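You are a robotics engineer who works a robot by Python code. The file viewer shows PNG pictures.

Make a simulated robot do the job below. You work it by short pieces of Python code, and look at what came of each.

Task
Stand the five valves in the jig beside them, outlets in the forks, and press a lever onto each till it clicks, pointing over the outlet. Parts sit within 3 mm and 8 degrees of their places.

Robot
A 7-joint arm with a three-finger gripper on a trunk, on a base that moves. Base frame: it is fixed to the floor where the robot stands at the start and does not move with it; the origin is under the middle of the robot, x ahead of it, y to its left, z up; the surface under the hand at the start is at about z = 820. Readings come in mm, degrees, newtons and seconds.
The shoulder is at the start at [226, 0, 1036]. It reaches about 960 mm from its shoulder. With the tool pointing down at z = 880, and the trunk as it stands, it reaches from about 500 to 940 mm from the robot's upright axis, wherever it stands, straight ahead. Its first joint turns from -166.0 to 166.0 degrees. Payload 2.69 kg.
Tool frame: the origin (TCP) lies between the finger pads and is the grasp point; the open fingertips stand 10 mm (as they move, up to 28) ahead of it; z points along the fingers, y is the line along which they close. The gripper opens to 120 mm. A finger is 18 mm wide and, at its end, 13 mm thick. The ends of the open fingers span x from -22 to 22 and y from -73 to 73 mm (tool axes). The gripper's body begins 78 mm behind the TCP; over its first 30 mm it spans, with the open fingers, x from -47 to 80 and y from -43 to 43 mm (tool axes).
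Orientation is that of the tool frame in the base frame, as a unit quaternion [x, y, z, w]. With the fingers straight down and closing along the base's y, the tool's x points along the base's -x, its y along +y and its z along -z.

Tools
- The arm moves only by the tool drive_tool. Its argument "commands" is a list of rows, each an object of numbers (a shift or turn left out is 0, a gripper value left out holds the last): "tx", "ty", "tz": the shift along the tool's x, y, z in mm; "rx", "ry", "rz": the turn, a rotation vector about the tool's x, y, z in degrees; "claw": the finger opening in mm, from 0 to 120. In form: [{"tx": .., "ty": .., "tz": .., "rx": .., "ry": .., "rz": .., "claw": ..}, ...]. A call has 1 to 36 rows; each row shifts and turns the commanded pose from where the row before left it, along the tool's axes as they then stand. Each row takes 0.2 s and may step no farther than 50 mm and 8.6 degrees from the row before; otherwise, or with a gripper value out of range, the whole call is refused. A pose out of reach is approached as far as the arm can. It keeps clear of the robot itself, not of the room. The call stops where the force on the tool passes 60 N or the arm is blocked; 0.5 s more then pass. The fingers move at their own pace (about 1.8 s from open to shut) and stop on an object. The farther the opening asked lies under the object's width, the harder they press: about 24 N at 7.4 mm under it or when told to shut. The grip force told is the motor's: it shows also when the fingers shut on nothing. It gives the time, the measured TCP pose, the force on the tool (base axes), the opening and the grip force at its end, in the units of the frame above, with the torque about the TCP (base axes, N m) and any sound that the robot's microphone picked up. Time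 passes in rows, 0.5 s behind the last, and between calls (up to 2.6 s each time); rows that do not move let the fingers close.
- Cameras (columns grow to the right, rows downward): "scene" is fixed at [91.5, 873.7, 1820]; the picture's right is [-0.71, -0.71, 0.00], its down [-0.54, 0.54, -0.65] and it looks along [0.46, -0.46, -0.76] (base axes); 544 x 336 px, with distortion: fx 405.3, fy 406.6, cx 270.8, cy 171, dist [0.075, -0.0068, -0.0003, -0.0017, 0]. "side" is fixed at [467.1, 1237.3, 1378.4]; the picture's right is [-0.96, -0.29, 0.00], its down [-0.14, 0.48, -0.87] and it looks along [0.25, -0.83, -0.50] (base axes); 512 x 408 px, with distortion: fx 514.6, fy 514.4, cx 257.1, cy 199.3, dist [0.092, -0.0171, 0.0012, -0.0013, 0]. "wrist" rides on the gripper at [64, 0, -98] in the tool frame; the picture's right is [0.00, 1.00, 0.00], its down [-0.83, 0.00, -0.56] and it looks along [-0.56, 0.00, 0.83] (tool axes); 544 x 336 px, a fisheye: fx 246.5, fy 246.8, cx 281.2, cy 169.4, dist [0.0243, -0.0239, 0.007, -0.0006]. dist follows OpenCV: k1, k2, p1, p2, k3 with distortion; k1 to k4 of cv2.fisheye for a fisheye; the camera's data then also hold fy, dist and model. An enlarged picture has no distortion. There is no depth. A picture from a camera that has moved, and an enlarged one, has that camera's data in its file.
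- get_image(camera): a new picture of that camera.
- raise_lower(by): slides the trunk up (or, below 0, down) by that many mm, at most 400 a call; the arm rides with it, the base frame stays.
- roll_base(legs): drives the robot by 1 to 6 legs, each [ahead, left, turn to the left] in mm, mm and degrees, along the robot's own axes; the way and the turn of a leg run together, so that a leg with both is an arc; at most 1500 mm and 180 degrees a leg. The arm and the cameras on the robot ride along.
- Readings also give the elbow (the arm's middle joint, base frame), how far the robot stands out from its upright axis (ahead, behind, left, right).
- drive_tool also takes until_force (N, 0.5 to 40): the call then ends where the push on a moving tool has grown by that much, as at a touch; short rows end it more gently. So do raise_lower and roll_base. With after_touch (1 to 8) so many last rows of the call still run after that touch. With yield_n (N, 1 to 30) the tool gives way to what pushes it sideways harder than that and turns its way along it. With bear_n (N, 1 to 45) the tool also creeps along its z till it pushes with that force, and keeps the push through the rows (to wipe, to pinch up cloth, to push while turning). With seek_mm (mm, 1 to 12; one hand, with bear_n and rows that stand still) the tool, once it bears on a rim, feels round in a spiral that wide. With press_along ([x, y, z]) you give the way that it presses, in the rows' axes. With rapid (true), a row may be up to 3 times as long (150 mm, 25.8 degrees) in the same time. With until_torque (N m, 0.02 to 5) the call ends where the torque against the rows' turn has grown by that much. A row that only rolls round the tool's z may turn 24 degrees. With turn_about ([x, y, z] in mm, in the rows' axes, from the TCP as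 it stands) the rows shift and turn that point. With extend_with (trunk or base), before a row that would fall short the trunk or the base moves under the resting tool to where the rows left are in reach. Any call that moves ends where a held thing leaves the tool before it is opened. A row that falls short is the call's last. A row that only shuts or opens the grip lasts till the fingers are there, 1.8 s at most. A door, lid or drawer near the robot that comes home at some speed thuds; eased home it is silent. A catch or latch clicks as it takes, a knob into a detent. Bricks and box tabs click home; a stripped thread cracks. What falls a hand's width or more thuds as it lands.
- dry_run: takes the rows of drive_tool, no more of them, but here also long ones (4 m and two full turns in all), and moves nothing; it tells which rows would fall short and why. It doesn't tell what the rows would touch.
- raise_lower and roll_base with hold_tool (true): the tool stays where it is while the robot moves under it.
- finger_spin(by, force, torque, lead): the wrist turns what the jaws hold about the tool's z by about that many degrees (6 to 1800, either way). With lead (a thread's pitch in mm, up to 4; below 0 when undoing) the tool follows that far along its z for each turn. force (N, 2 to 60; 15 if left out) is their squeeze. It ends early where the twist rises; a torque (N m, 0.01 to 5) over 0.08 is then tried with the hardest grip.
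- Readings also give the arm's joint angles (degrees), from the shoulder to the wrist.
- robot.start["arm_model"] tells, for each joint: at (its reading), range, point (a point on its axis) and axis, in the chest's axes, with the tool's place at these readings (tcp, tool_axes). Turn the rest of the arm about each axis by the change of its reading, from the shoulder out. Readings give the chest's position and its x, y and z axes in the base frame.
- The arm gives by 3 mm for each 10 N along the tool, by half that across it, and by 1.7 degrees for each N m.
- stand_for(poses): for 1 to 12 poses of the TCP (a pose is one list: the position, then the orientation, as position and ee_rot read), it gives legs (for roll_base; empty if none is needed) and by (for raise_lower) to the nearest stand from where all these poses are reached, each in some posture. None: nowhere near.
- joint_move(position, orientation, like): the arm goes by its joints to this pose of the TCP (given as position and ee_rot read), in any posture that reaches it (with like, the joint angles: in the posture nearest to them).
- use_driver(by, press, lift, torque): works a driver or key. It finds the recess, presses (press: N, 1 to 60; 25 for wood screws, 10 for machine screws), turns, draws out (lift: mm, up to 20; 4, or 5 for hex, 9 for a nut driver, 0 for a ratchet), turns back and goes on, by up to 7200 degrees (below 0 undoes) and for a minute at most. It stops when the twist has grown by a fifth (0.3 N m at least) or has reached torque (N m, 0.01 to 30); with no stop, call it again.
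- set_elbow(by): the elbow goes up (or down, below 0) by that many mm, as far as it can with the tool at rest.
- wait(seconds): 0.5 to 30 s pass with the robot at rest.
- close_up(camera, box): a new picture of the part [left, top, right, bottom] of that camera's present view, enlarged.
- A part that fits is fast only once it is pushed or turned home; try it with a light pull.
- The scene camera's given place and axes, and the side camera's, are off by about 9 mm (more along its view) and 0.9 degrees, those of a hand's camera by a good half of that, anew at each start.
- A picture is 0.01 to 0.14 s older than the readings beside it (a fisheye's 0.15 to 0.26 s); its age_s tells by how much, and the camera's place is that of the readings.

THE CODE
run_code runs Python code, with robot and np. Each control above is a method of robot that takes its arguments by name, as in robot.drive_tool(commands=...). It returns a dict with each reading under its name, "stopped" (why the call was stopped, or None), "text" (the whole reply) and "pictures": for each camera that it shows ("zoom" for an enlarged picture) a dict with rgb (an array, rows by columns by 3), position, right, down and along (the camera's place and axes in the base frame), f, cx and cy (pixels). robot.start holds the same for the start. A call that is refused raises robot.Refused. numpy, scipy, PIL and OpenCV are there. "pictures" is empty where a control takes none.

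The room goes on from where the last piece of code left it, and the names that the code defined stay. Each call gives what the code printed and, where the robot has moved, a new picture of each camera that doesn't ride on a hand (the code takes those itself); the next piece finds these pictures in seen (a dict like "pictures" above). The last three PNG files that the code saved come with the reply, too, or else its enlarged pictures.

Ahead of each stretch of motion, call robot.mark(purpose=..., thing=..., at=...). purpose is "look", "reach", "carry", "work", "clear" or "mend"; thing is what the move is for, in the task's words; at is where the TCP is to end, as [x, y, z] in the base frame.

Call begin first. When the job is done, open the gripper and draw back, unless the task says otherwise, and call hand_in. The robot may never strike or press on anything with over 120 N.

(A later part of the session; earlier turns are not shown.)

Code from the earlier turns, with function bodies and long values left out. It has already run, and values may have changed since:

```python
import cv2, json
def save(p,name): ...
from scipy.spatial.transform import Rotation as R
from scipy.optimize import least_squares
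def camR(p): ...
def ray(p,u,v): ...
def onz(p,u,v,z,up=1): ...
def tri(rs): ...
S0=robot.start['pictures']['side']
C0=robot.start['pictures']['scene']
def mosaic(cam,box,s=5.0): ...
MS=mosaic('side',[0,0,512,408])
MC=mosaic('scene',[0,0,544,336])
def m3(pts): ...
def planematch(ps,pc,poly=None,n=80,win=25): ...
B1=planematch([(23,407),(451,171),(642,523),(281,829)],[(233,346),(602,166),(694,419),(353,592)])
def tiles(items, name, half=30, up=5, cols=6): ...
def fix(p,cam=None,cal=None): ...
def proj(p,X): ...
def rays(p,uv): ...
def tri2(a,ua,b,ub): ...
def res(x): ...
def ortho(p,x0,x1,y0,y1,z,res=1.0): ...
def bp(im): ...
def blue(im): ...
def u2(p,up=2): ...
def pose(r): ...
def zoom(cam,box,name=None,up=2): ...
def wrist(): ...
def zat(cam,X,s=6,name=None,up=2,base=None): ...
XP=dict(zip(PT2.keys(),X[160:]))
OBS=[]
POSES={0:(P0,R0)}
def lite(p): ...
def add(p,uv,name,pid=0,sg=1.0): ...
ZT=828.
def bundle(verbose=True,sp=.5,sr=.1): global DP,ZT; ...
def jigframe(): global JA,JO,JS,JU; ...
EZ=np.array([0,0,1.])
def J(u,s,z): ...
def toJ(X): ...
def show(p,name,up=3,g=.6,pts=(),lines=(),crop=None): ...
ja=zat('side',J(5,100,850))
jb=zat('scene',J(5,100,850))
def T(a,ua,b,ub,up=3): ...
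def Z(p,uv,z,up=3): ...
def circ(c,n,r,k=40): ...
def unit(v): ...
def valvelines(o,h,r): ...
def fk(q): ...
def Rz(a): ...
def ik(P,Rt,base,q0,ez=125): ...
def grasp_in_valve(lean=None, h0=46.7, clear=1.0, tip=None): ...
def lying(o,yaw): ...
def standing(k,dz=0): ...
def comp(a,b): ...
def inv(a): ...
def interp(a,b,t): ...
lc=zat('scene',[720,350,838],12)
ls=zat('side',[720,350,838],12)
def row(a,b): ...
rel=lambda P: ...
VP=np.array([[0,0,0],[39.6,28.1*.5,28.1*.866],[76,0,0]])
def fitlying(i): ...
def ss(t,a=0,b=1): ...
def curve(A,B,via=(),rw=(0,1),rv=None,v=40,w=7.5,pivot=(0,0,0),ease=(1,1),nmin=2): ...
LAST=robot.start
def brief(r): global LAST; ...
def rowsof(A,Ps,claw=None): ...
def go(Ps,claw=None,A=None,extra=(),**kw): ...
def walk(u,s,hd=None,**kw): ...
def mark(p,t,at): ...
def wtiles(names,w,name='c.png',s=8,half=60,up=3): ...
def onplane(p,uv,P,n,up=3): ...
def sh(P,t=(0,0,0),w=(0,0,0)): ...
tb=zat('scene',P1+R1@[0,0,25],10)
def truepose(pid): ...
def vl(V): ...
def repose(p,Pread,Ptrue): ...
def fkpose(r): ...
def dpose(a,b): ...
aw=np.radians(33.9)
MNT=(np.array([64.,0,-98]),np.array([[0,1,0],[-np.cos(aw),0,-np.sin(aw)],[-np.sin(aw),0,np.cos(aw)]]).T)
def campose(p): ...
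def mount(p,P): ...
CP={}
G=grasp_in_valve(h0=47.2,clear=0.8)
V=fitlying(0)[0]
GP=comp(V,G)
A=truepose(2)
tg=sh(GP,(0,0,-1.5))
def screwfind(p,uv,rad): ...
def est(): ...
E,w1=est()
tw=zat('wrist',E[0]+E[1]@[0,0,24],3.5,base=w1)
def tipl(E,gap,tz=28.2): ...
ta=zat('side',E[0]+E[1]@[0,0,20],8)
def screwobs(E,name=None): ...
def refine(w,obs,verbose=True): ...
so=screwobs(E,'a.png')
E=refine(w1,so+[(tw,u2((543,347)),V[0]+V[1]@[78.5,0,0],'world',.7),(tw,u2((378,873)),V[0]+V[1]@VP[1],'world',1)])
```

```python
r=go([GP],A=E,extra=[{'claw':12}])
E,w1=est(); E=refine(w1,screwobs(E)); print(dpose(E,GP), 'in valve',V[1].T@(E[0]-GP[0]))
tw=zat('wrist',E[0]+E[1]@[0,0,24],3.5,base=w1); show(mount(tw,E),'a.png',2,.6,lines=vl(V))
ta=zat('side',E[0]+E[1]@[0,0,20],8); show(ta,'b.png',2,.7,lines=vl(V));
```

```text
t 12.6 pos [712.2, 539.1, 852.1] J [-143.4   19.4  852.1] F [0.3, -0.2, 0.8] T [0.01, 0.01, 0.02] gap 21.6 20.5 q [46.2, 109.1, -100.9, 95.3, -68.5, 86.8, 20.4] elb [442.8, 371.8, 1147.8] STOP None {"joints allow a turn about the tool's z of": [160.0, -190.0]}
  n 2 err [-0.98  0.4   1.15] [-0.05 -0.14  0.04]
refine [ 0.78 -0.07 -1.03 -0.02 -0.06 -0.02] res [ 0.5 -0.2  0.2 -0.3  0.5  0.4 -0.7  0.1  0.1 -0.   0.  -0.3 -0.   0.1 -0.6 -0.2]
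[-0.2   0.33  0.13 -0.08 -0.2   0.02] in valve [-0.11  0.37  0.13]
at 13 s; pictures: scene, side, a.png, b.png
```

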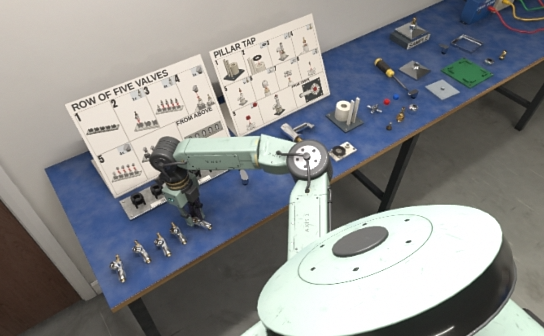

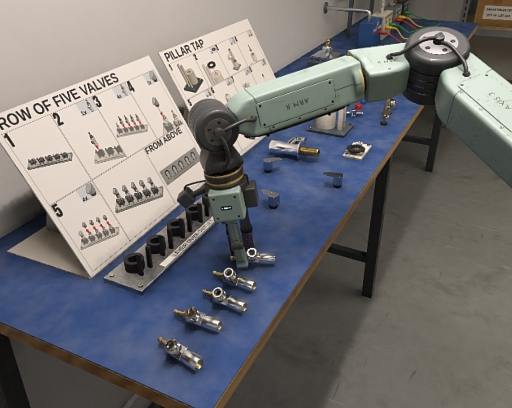

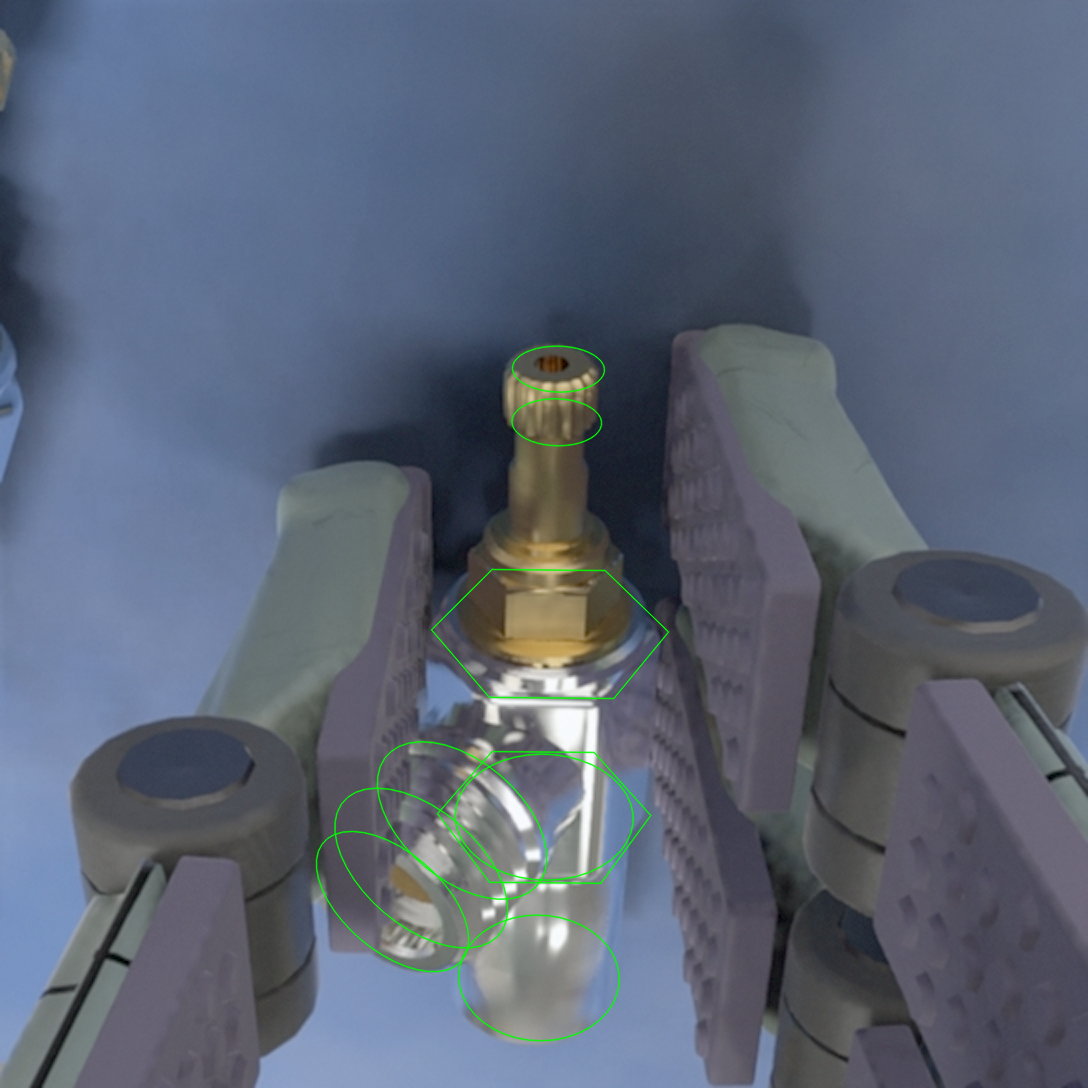

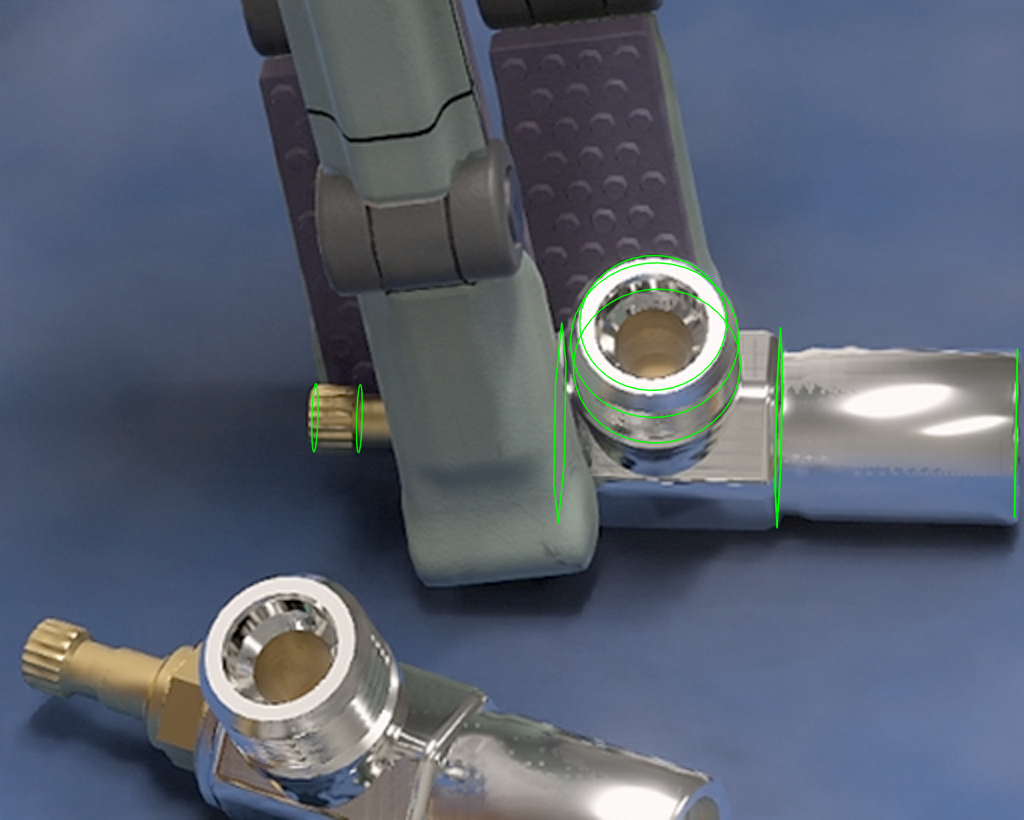

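```python
GV=comp(inv(V),E)
mark('carry','first valve',comp(standing(-2),GV)[0])
r=go(curve(E,sh(E,w=(0,0,22)),v=12),A=E)
E,w1=est(); E=refine(w1,screwobs(E)); Vh=comp(E,inv(GV))
tw=zat('wrist',E[0]+E[1]@[0,0,24],3.5,base=w1); show(mount(tw,E),'a.png',2,.6,lines=vl(Vh))
ta=zat('side',E[0]+E[1]@[-10,0,20],8); show(ta,'b.png',2,.7,lines=vl(Vh));
X_,e=T(ls,[(390,122),(684,232)],lc,[(592,88),(680,262)],2); print(toJ(X_),e)
```

```text
t 13.8 pos [711.8, 539.1, 874.6] J [-143.8   19.4  874.6] F [-0.2, -0.6, 0.0] T [0.0, -0.03, 0.01] gap 21.6 20.7 q [46.5, 110.7, -99.2, 94.9, -66.8, 88.5, 19.9] elb [435.8, 373.0, 1157.5] STOP None {"joints allow a turn about the tool's z of": [160.0, -190.0]}
  n 4 err [-1.18  0.07  1.53] [0.02 0.06 0.02]
refine [ 0.91  0.14 -1.56  0.01 -0.05 -0.  ] res [ 0.7 -0.2  0.4 -0.2  0.5  0.1 -0.8  0.2 -0.1 -0.2 -0.1 -0.4  0.   0.  -0.6 -0.1]
[[ -78.6  -189.86  848.36]
 [-111.12 -182.79  848.92]] [0.31 0.31]
at 14 s; pictures: scene, side, a.png, b.png
```

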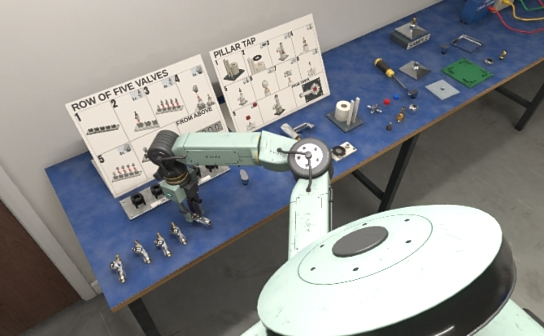

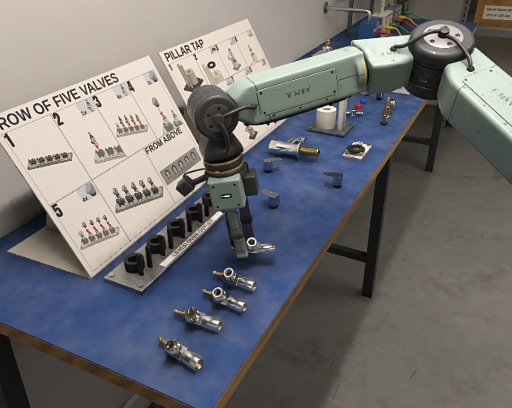

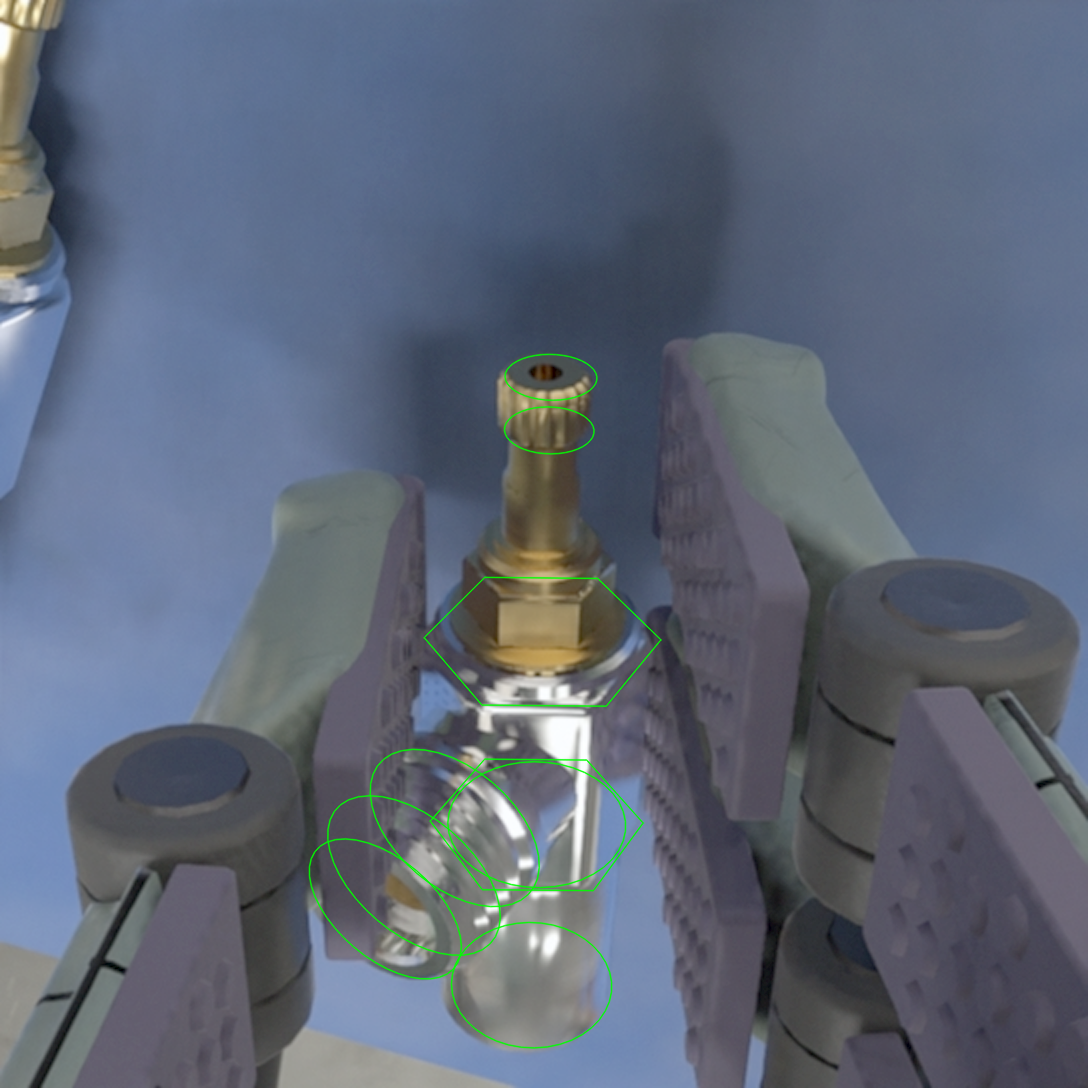

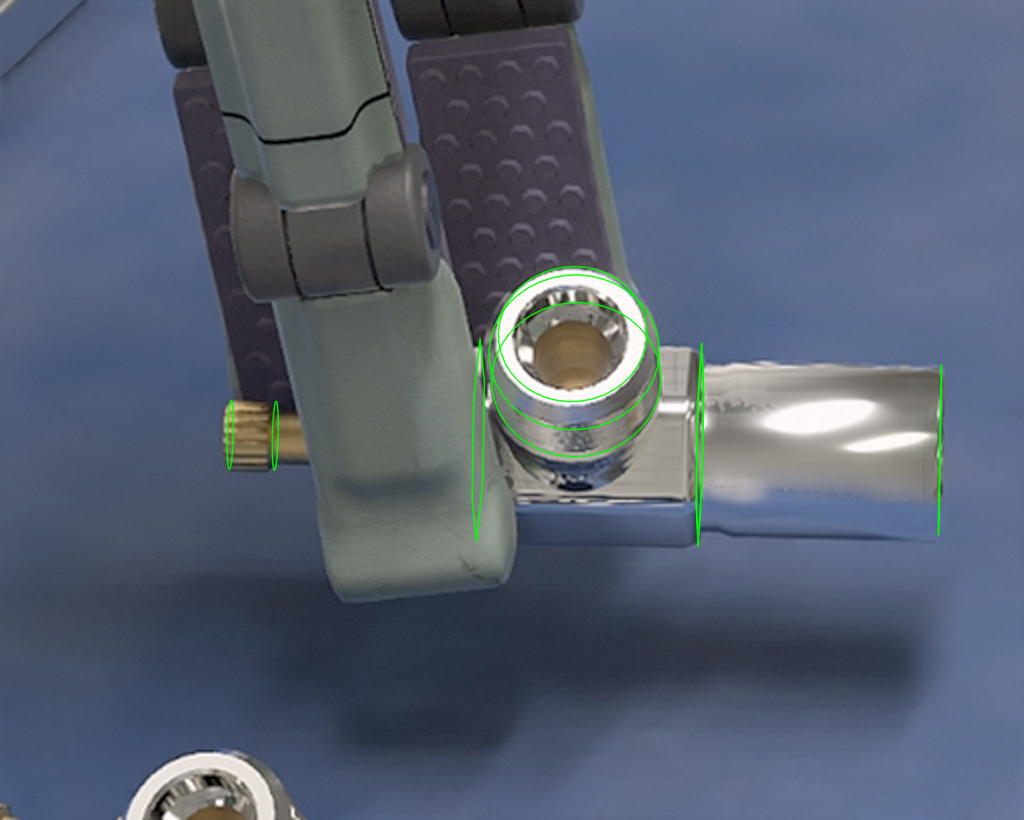

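```python
X_,e=T(ja,[(572,750),(967,418),(1321,118),(673,696),(727,1067),(886,922)],jb,[(665,552),(1010,386),(1340,225),(612,606),(676,762),(814,692)]); print(np.c_[toJ(X_),e])
XB,_=tri2(fix(MS),B1[0],fix(MC),B1[1]); BC=XB.mean(0); BN=np.linalg.svd(XB-BC)[2][2]; BN*=np.sign(BN[2]); print('board n',BN@JU,BN[2])
def boxpts(x,y,z,st=5):
    g=np.array(np.meshgrid(*[np.linspace(a,b,int(abs(b-a)/st)+2) for a,b in (x,y,z)])).reshape(3,-1).T
    return g[np.any([np.isin(g[:,i],r_) for i,r_ in enumerate((x,y,z))],0)]
def cylpts(c,n,r,l,st=6): return np.vstack([circ(np.array(c)+unit(n)*t,n,r,12) for t in np.linspace(0,l,int(l/st)+2)])
def handpts(g):
    g=g/2; return np.vstack([boxpts((-22.5,22.5),(g,g+14),(-80,28.3)),boxpts((-9.5,9.5),(-g-14,-g),(-80,28.3)),boxpts((-26,26),(-43,43),(-140,-80),10),boxpts((-47,-26),(-22,22),(-130,-90),8),boxpts((55,88),(-16,16),(-135,-98),8),cylpts((0,0,-140),(0,0,-1),38,55,15),cylpts((0,0,-195),(0,0,-1),58,85,20)])
VPTS=np.vstack([cylpts((0,0,0),(1,0,0),9.4,26),cylpts((26,0,0),(1,0,0),11,27),cylpts((53,0,0),(1,0,0),4,25.5),cylpts((39.6,0,0),(0,.5,.866),9.2,28)])
def dbox(Q,lo,hi): d=np.maximum(np.array(lo)-Q,Q-np.array(hi)); return np.linalg.norm(np.maximum(d,0),axis=1)+np.minimum(d.max(1),0)
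def dcyl(Q,c,r,z1): d=np.c_[np.hypot(Q[:,0]-c[0],Q[:,1]-c[1])-r,Q[:,2]-z1]; return np.linalg.norm(np.maximum(d,0),axis=1)+np.minimum(d.max(1),0)
LY={i:fitlying(i)[0] for i in range(1,5)}; ST={}; LEV={0:(-100,-185),1:(-25,-300),2:(-190,-305)}
def clearance(Ps,pts):
    W=np.vstack([P[0]+pts@P[1].T for a,b in zip(Ps,Ps[1:]) for P in [interp(a,b,t) for t in(.33,.66,1)]]); Q=toJ(W); o={}
    o['table']=(W[:,2]-ZT).min(); o['board']=((W-BC)@BN).min()
    o['posts']=min(dbox(Q,(-17,62*k+s*12.3-2.2,0),(-9.2,62*k+s*12.3+2.2,ZT+54)).min() for k in range(-2,3) for s in(-1,1))
    o['sockets']=min(dcyl(Q,(9.2,62*k),17,ZT+29).min() for k in range(-2,3))
    if LY: o['lying']=min(min(dbox((W-V_[0])@V_[1],(0,-11,-10),(78,11,10)).min(),dbox((W-V_[0])@V_[1],(30,0,0),(49,21,28)).min()) for V_ in LY.values())
    if ST: o['standing']=min(min(dcyl(Q,(9.2,62*k),11.3,ZT+70).min(),dcyl(Q,(9.2,62*k),4,ZT+89).min(),dbox(Q,(-24,62*k-10,ZT+70),(20,62*k+10,ZT+112)).min() if v else 999) for k,v in ST.items())
    if LEV: o['levers']=min(dcyl(Q,c,28,ZT+31).min() for c in LEV.values())
    return {k:round(float(v),1) for k,v in o.items()}
def carrypath(E,GV,k,dz=25):
    B=comp(standing(k,dz),GV); pv=inv(GV)[0]; a=E[0]+E[1]@pv; b=standing(k,dz)[0]
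    return curve(E,B,via=[np.r_[a[:2],ZT+105],np.r_[b[:2],ZT+125]-12*JU,np.r_[b[:2],ZT+100]],pivot=pv,rw=(0.03,.85),v=32,w=7.5)
Ps=carrypath(E,GV,-2); print(len(Ps),clearance([E]+Ps,handpts(22)),clearance([E]+Ps,(VPTS-GV[0])@GV[1]))
print(robot.dry_run(commands=rowsof(E,Ps+[comp(standing(-2),GV)]))['text'])
```

```text
[[  9.9  124.32 847.41   0.29]
 [  9.73  62.   847.35   0.5 ]
 [  9.84  -0.14 847.41   0.56]
 [-16.66 138.42 872.13  -0.32]
 [-16.69 138.43 828.79  -0.12]
 [-16.53 113.72 828.83  -0.18]]
board n -0.865696669072121 0.500016665447043
17 {'table': 25.9, 'board': 72.6, 'posts': 19.6, 'sockets': 39.2, 'lying': 23.2, 'levers': 32.1} {'table': 24.4, 'board': 59.7, 'posts': 10.9, 'sockets': 6.0, 'lying': 38.1, 'levers': 79.0}
every row is in reach
at 14 s; pictures: scene, side
```

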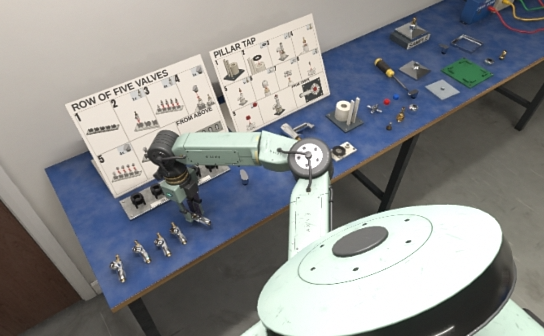

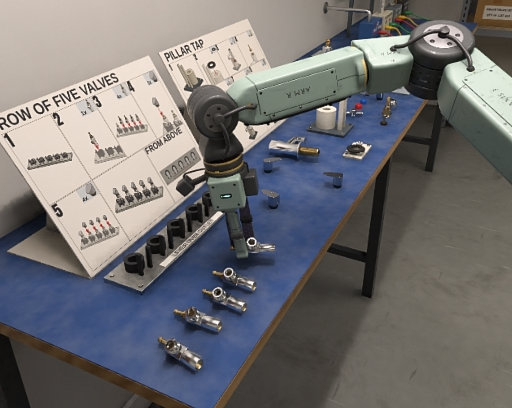

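```python
def standing(k,dz=0):
    up=Rz(30)@-JU
    return J(9.9,62.1*k,ZT+10+dz),np.c_[EZ,np.cross(up,EZ),up]
def carrypath(E,GV,k,dz=27):
    B=comp(standing(k,dz),GV); pv=inv(GV)[0]; a=E[0]+E[1]@pv; b=standing(k,dz)[0]
    return curve(E,B,via=[np.r_[a[:2],ZT+110],np.r_[b[:2],ZT+135]-5*JU,np.r_[b[:2],ZT+110]],pivot=pv,rw=(0.02,.85),v=32,w=7.5)
def sockl(k):
    c=standing(k)[0]; L=[circ(c+18.7*EZ,EZ,17.05),circ(c+17.3*EZ,EZ,10.1)]
    for s in(-1,1): L.append(np.array([J(u,62.1*k+s*14.45,z) for u,z in[(-9,ZT+10),(-9,ZT+53.5),(-16.7,ZT+53.5),(-16.7,ZT+10)]]))
    return L
Ps=carrypath(E,GV,-2); r=go(Ps,A=E)
def lookplace(k):
    global E,w1,Vh,ta,tb,tw
    E,w1=est(); E=refine(w1,screwobs(E)); Vh=comp(E,inv(GV)); d=dpose(Vh,standing(k)); print('valve-seat u,s,z',toJ(Vh[0])-toJ(standing(k)[0]),d[3:])
    c=Vh[0]+25*EZ; L=vl(Vh)+sockl(k)
    tw=zat('wrist',c+8*EZ,3.5,base=w1); show(mount(tw,E),'a.png',2,.55,lines=L)
    ta=zat('side',c,7.5); show(ta,'b.png',3,.55,lines=L)
    tb=zat('scene',c,11); show(tb,'c.png',3,.55,lines=L)
lookplace(-2)
```

```text
t 17.6 pos [815.4, 360.9, 915.0] J [ -10.1 -137.5  915. ] F [-0.2, 0.1, -0.5] T [0.01, 0.03, -0.02] gap 21.6 20.8 q [81.3, 60.7, -75.8, 98.9, -79.4, 32.6, -37.4] elb [248.3, 320.0, 866.3] STOP None {"joints allow a turn about the tool's z of": [320.0, -130.0]}
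  n 17 err [-0.85 -2.34 -0.64] [-0.1  -0.04 -0.07]
refine [ 0.65  0.47 -0.07 -0.12 -0.07 -0.17] res [ 0.2  0.3  0.1  0.  -0.   0.6  0.6  0.1 -0.  -0.6  0.  -0.7 -0.2 -0.3 -0.3  0.1]
valve-seat u,s,z [ 0.33 -2.16 26.3 ] [-0.22 -0.11 -0.24]
at 18 s; pictures: scene, side, a.png, b.png, c.png
```

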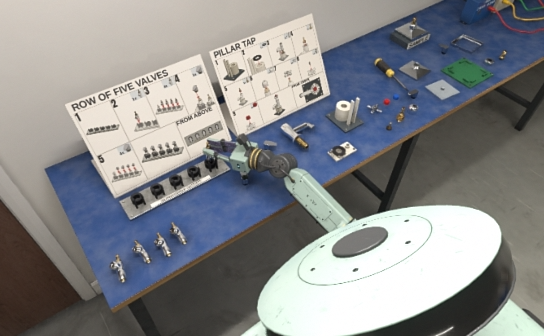

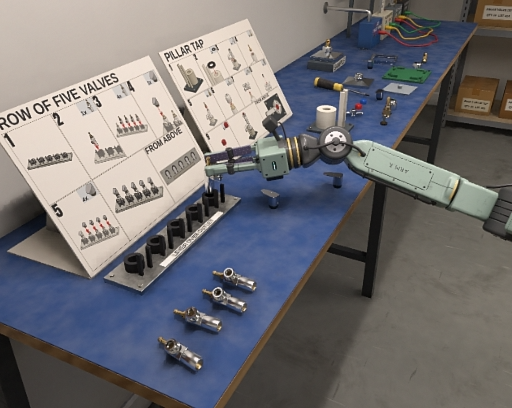

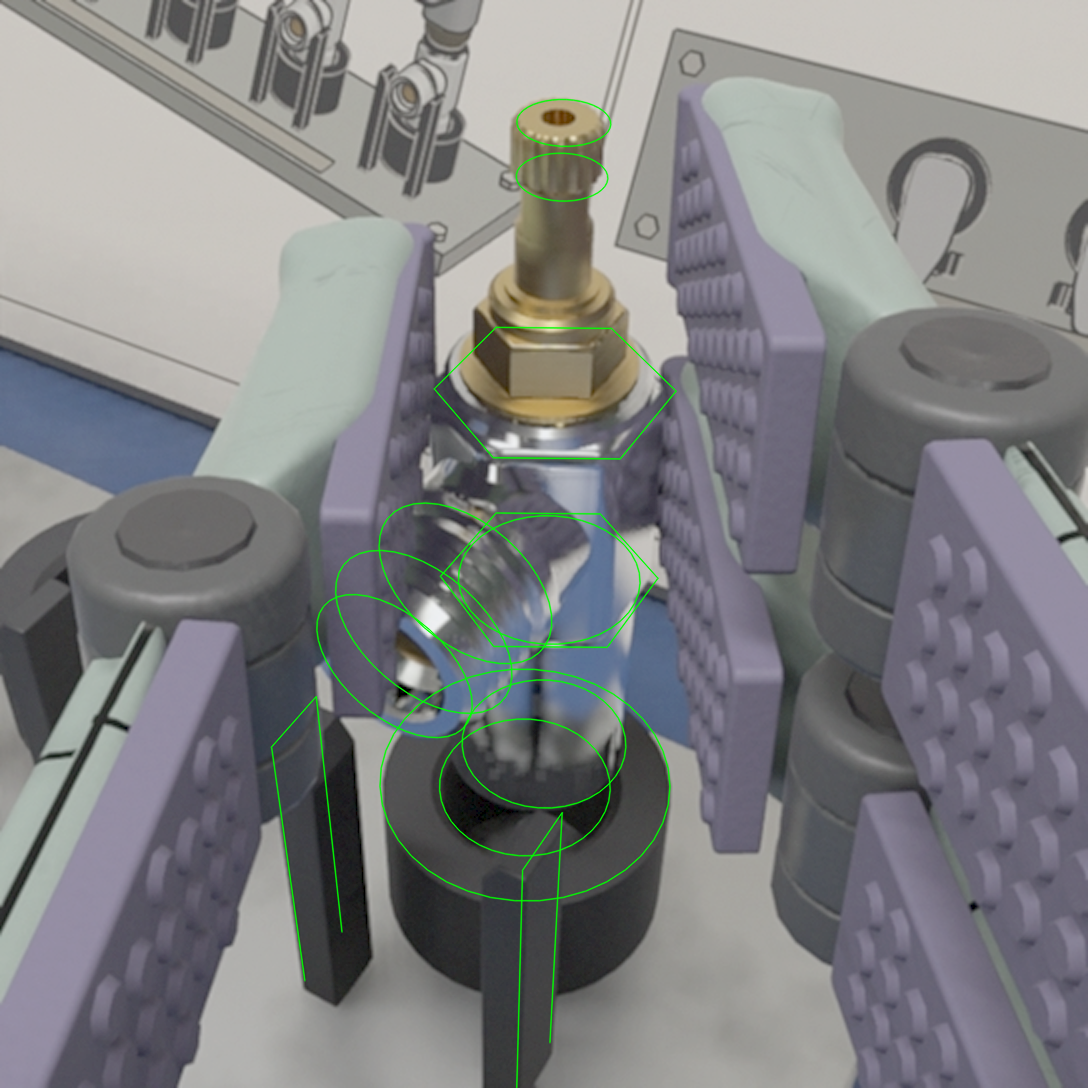

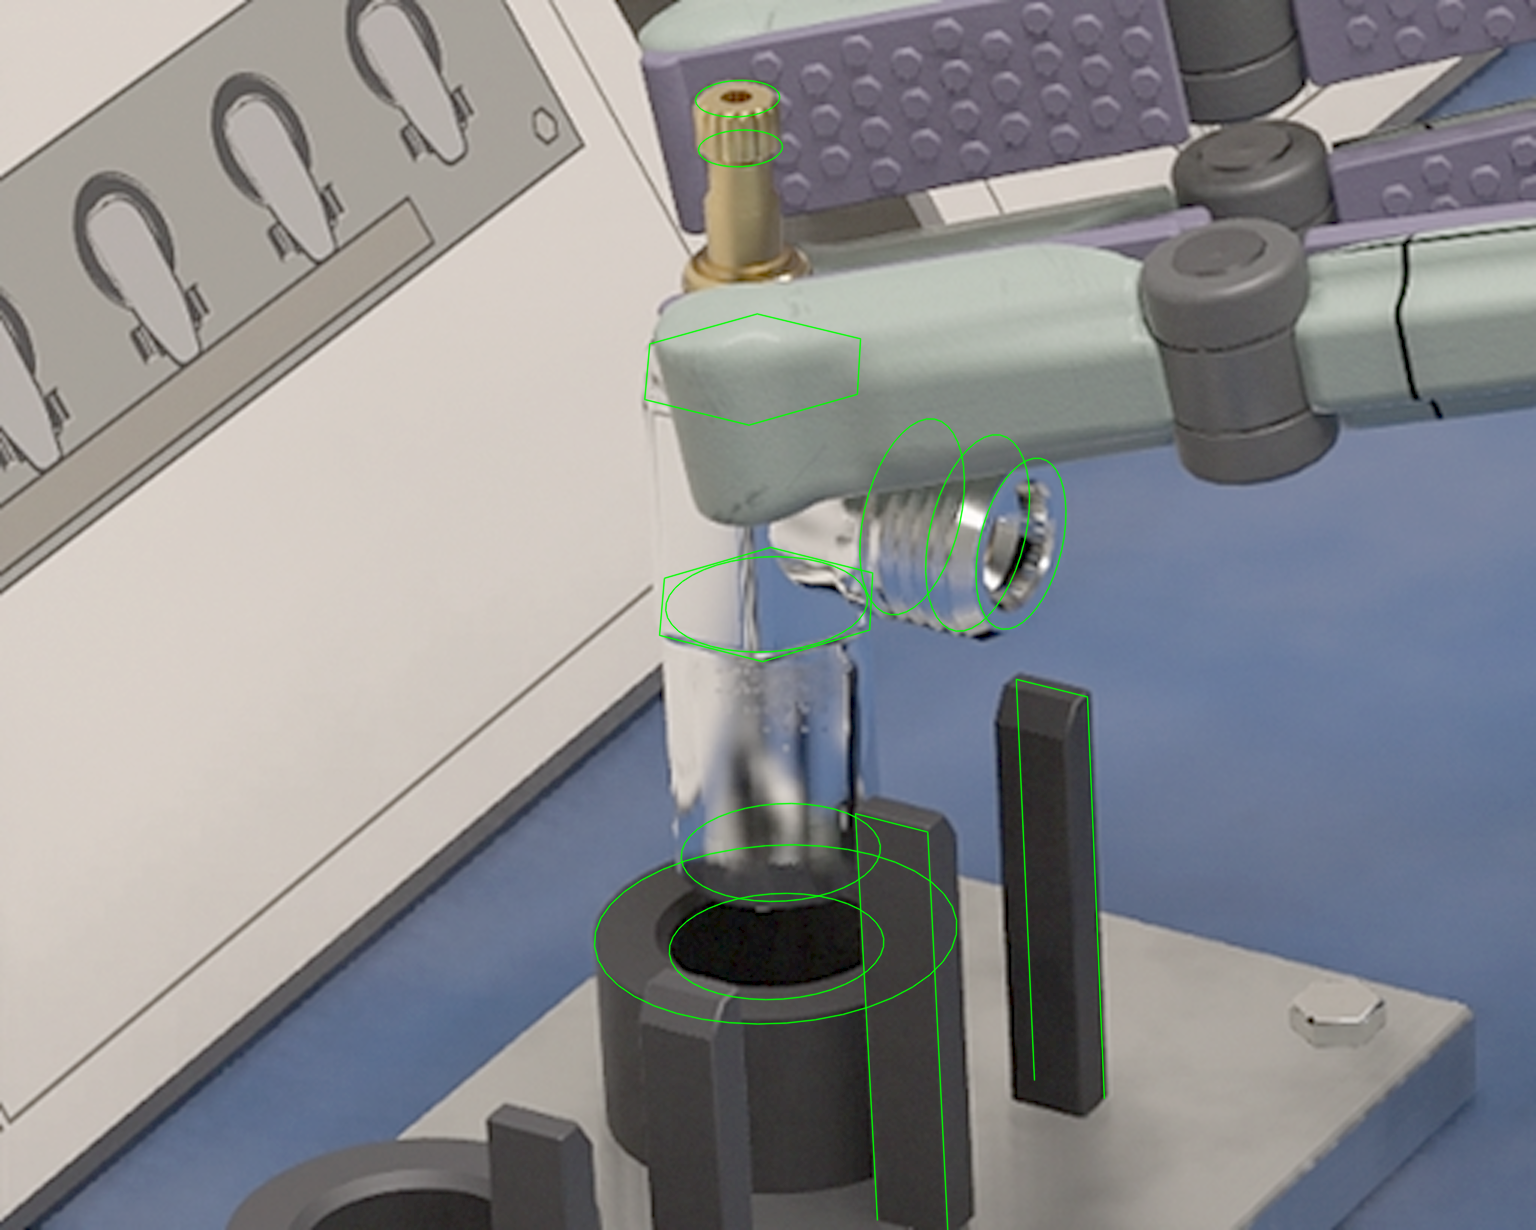

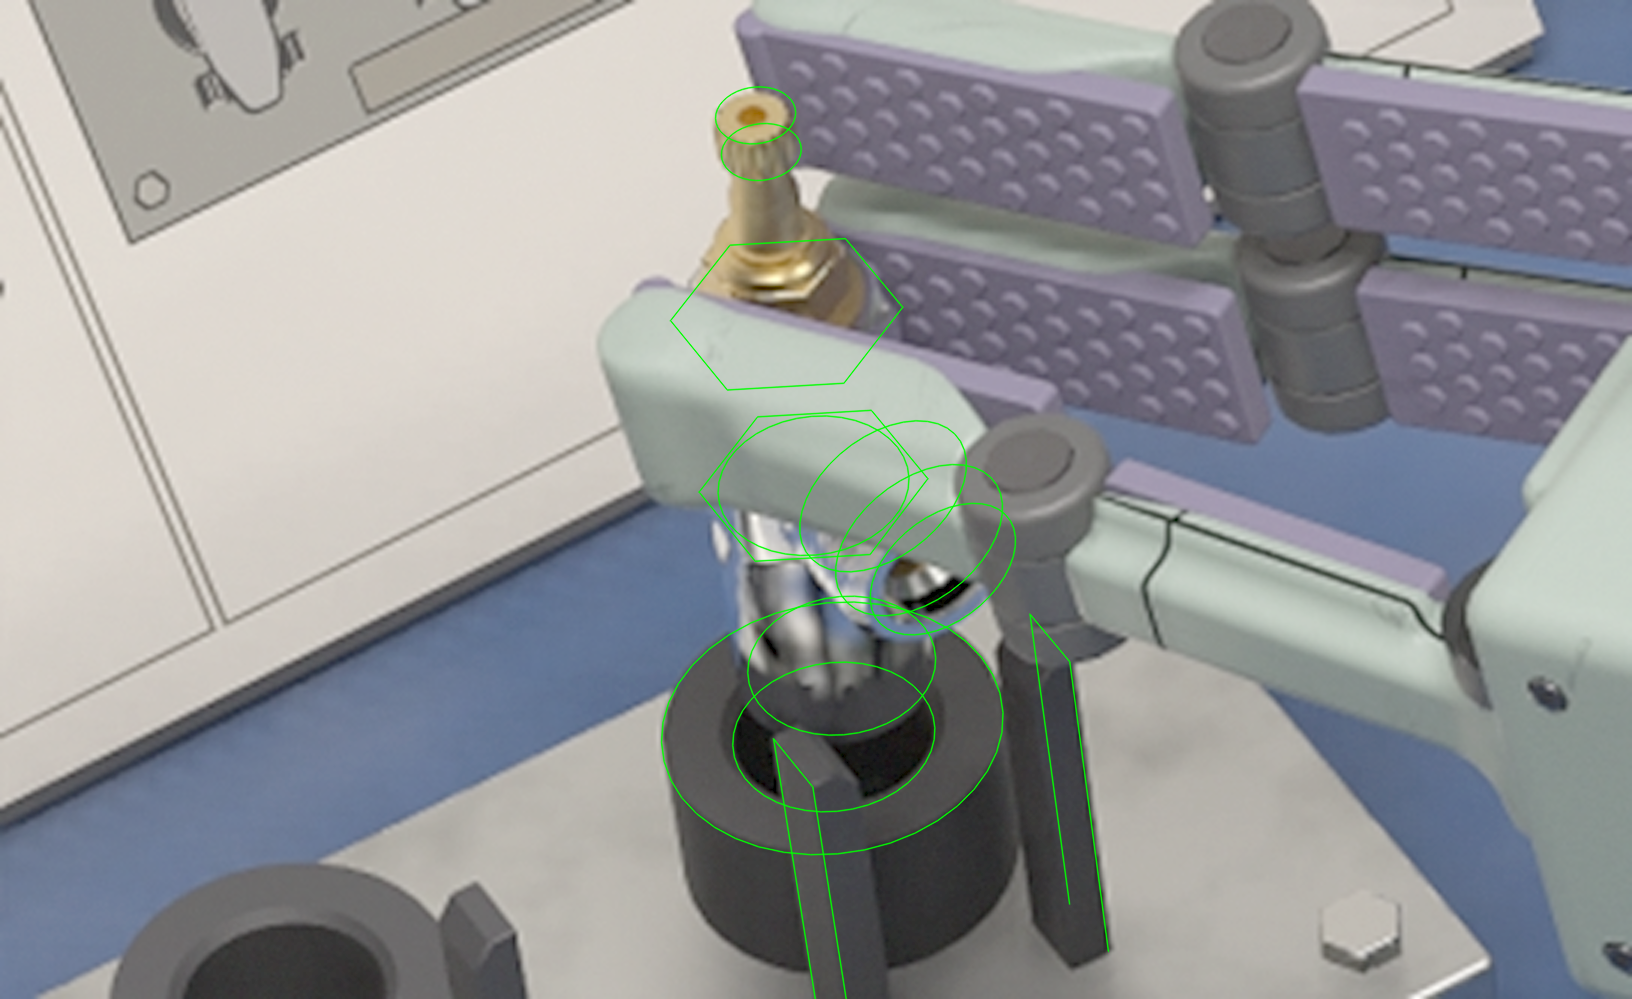

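```python
def insert(k,corr=(0,0),zend=0.3):
    Vn=(Vh[0]+corr[0]*JU+corr[1]*JS,Vh[1]); g=comp(inv(Vn),E); z0=Vn[0][2]-standing(k)[0][2]
    zs=[z0-1.5,(z0+19)/2-.3,19.8,17.3,14,10,6,3,1.3,zend]
    return go([comp(standing(k,z),g) for z in zs],A=E,until_force=5)
r=insert(-2,(0.15,0.5))
lookplace(-2)
```

```text
t 19.3 pos [816.4, 364.6, 907.4] J [  -9.8 -133.7  907.4] F [-0.1, -1.4, -0.6] T [-0.04, -0.04, -0.02] gap 21.6 20.6 q [81.4, 59.7, -76.1, 98.8, -79.3, 32.5, -38.8] elb [245.0, 324.7, 861.8] STOP stopped in row 6: the force on the tool changed by as much as was asked; the commanded pose now lies on the row's line, as far along as the tool got {"joints allow a turn about the tool's z of": [320.0, -130.0], 'stopped in row 6': "the force on the tool changed by as much as was asked; the commanded pose now lies on the row's line, as far along as the tool got"}
  n 10 err [ 0.38  1.83 18.46] [-0.14 -0.21  0.02]
refine [-0.72 -1.35 -0.13 -0.19 -0.11  0.02] res [-0.   0.2 -0.  -0.1 -0.2  0.5  0.7 -0.1 -0.2 -0.1 -0.2 -0.5 -0.2 -0.2 -0.1  0.2]
valve-seat u,s,z [-0.18 -0.36 18.71] [-0.33 -0.32  0.04]
at 19 s; pictures: scene, side, a.png, b.png, c.png
```

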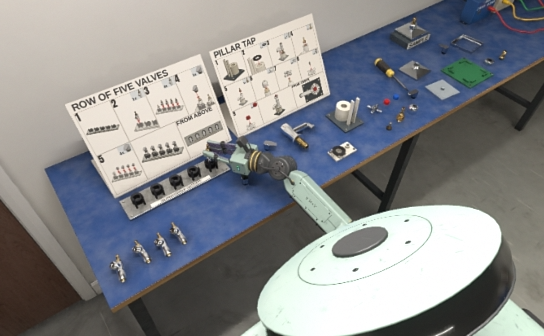

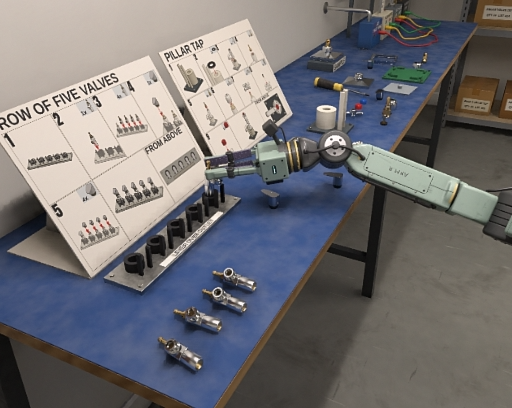

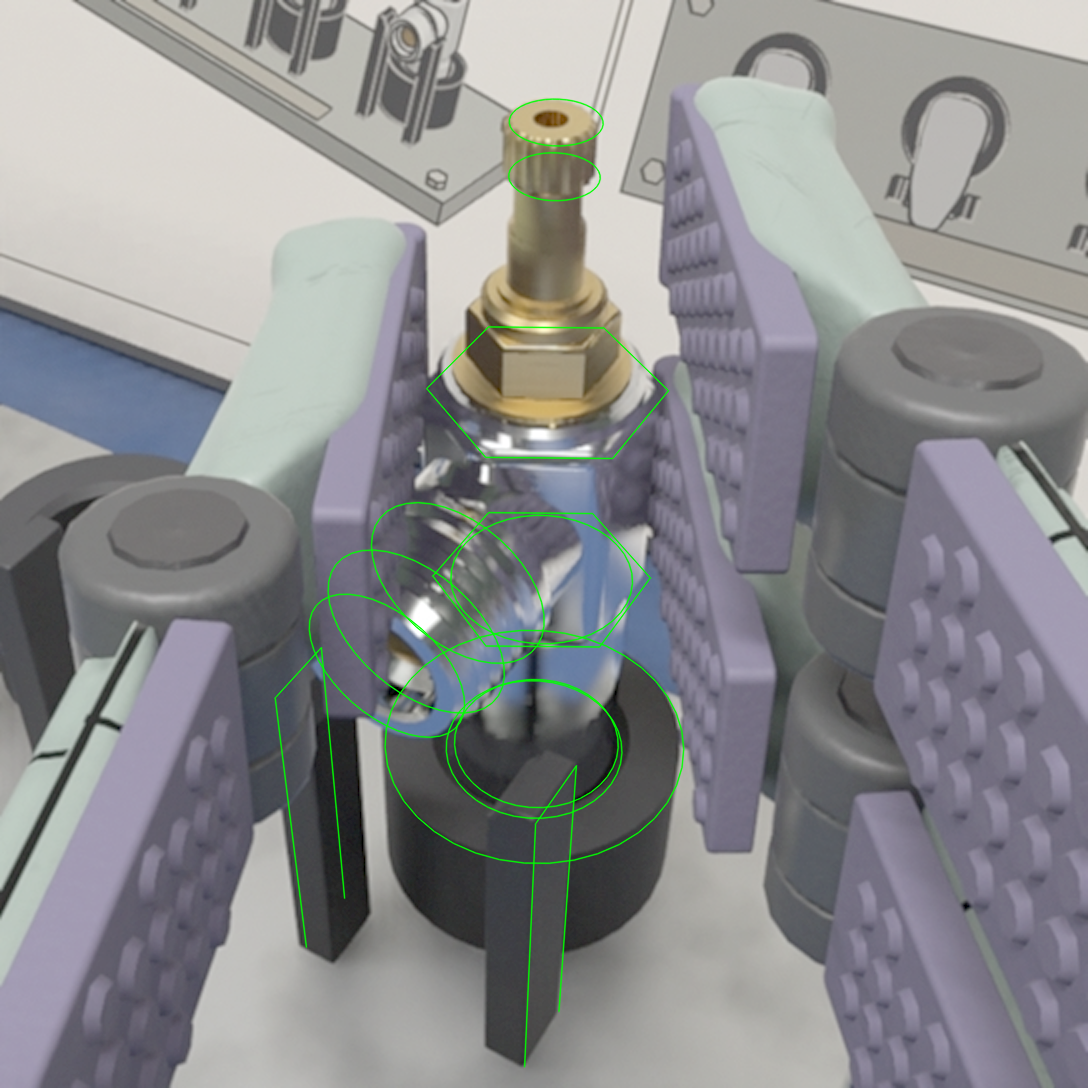

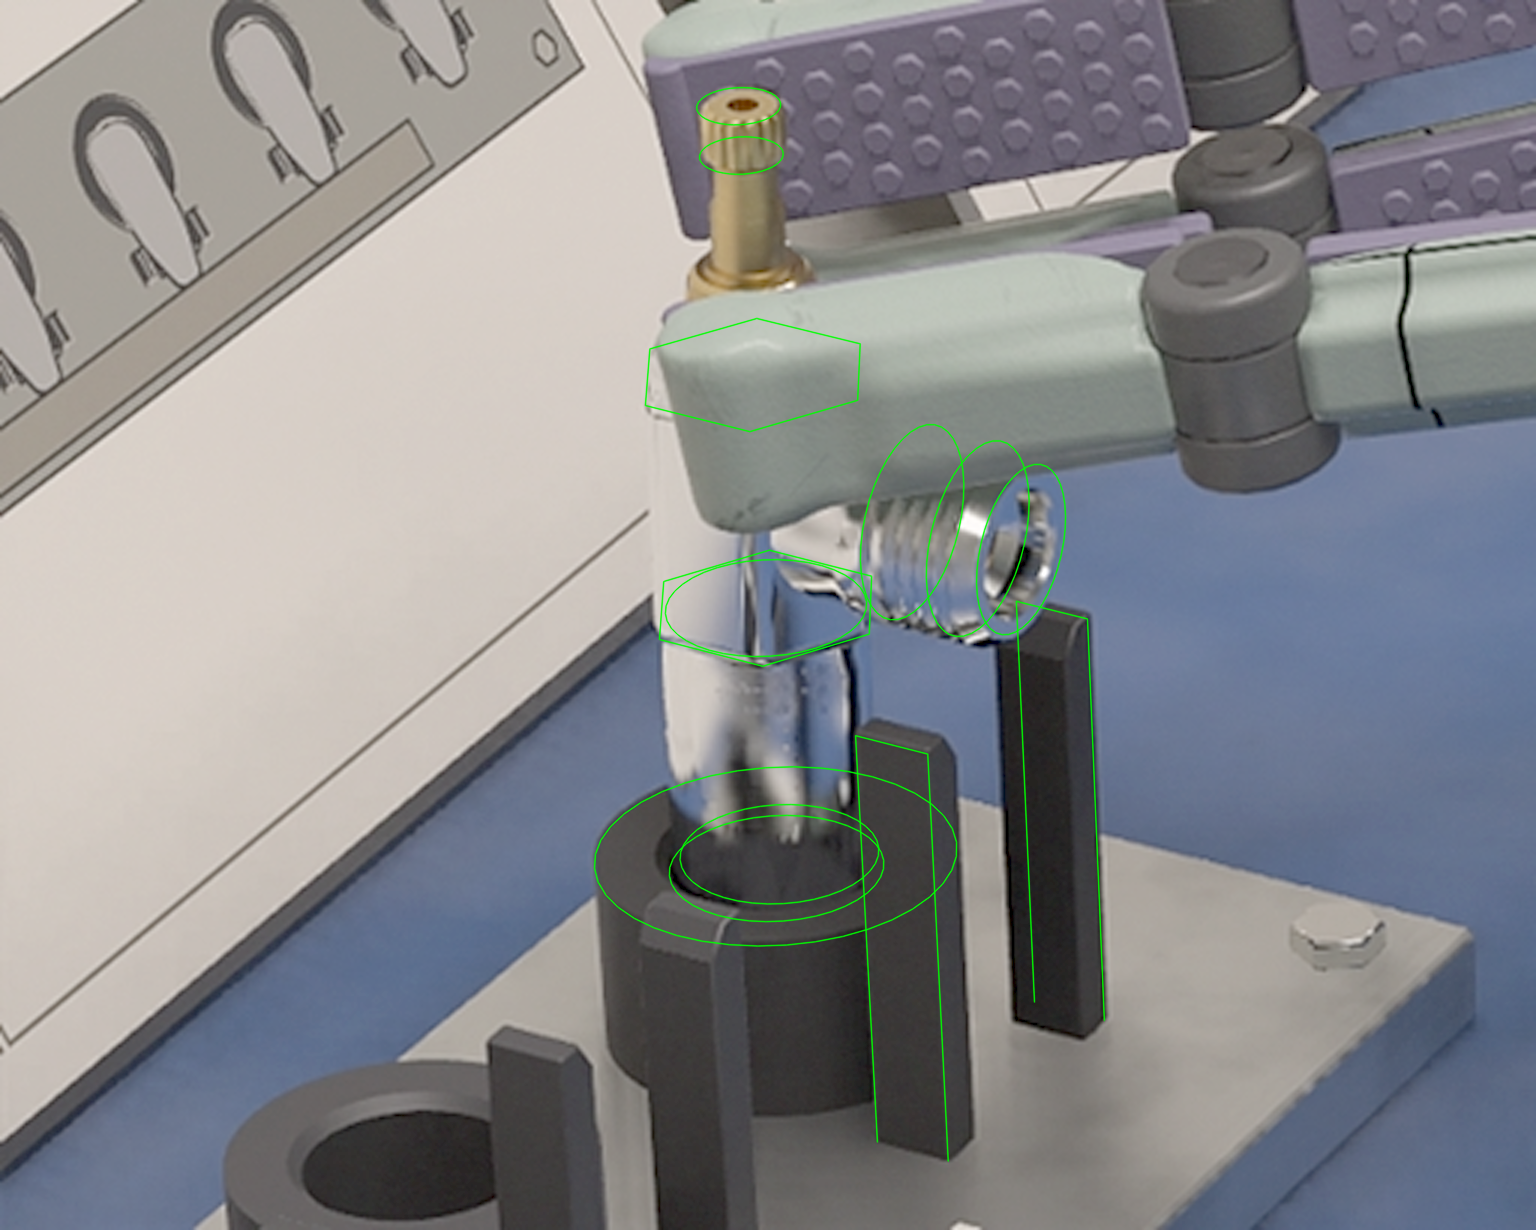

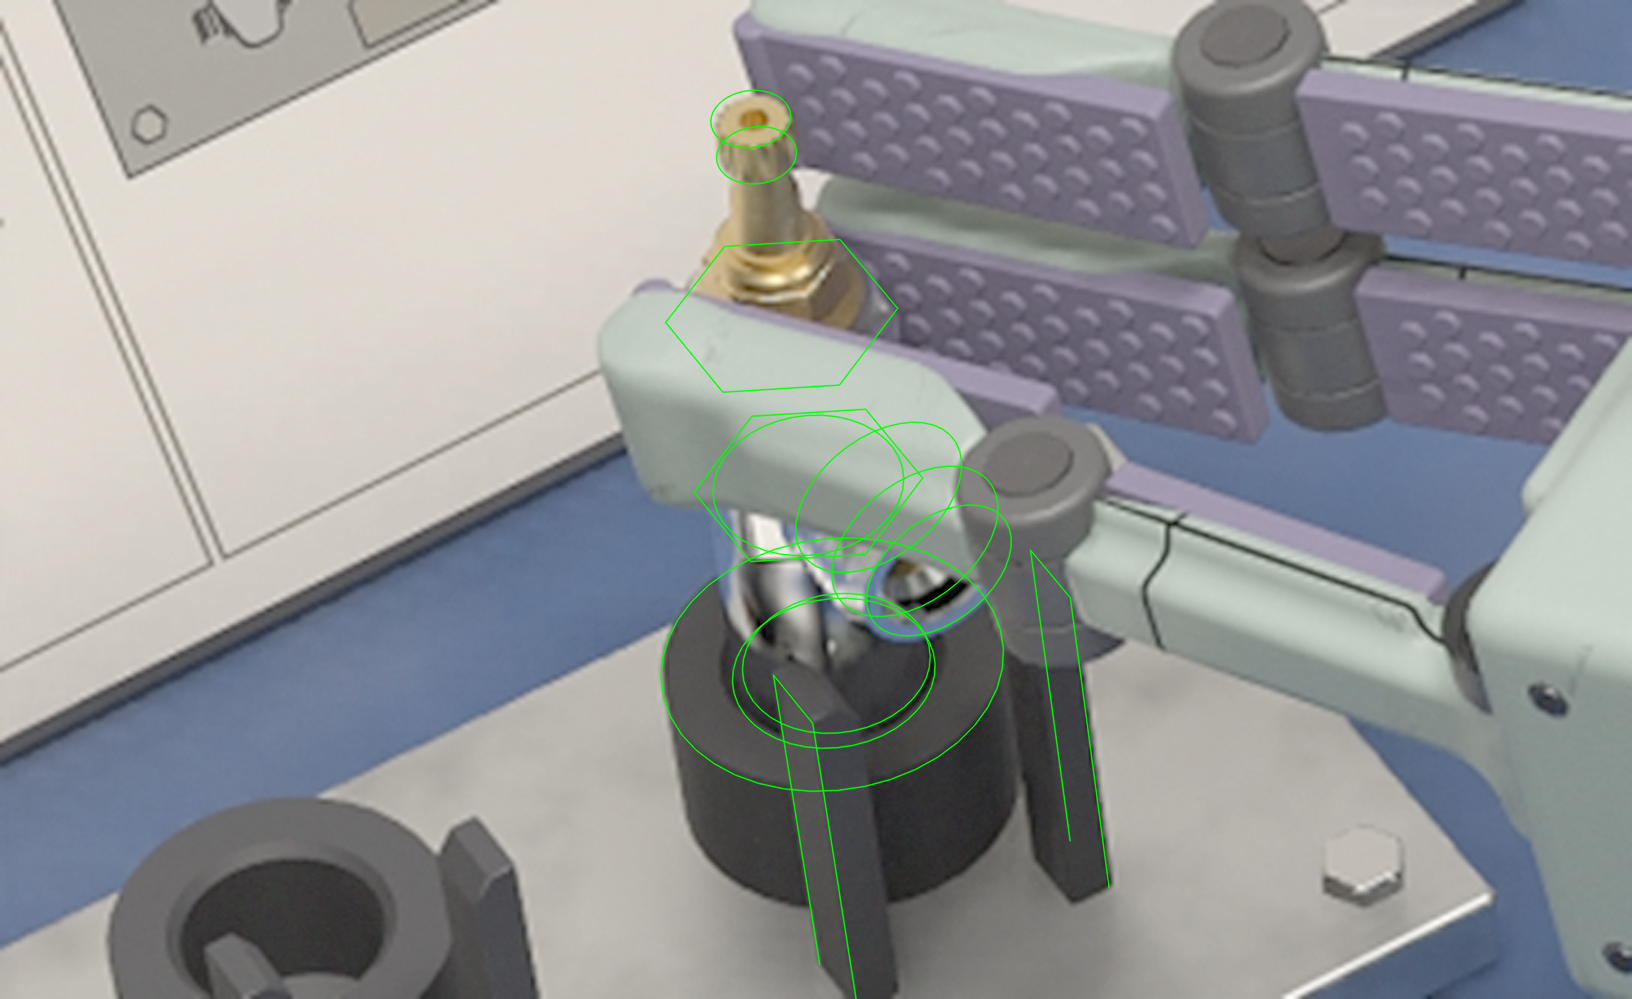

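```python
c=standing(-2,20)[0]
print(dpose(campose(w1),E),dpose(pose(LAST),E))
tw=zat('wrist',c,8,base=w1); show(mount(tw,E),'a.png',2,.45)
ta=zat('side',c,16); show(ta,'b.png',2,.45)
tb=zat('scene',c,20); show(tb,'c.png',2,.45);
```

```text
[ 0.71 -0.23  0.88 -0.09 -0.17 -0.  ] [ 0.72  1.35  0.13  0.19  0.11 -0.02]
at 19 s; pictures: a.png, b.png, c.png
```

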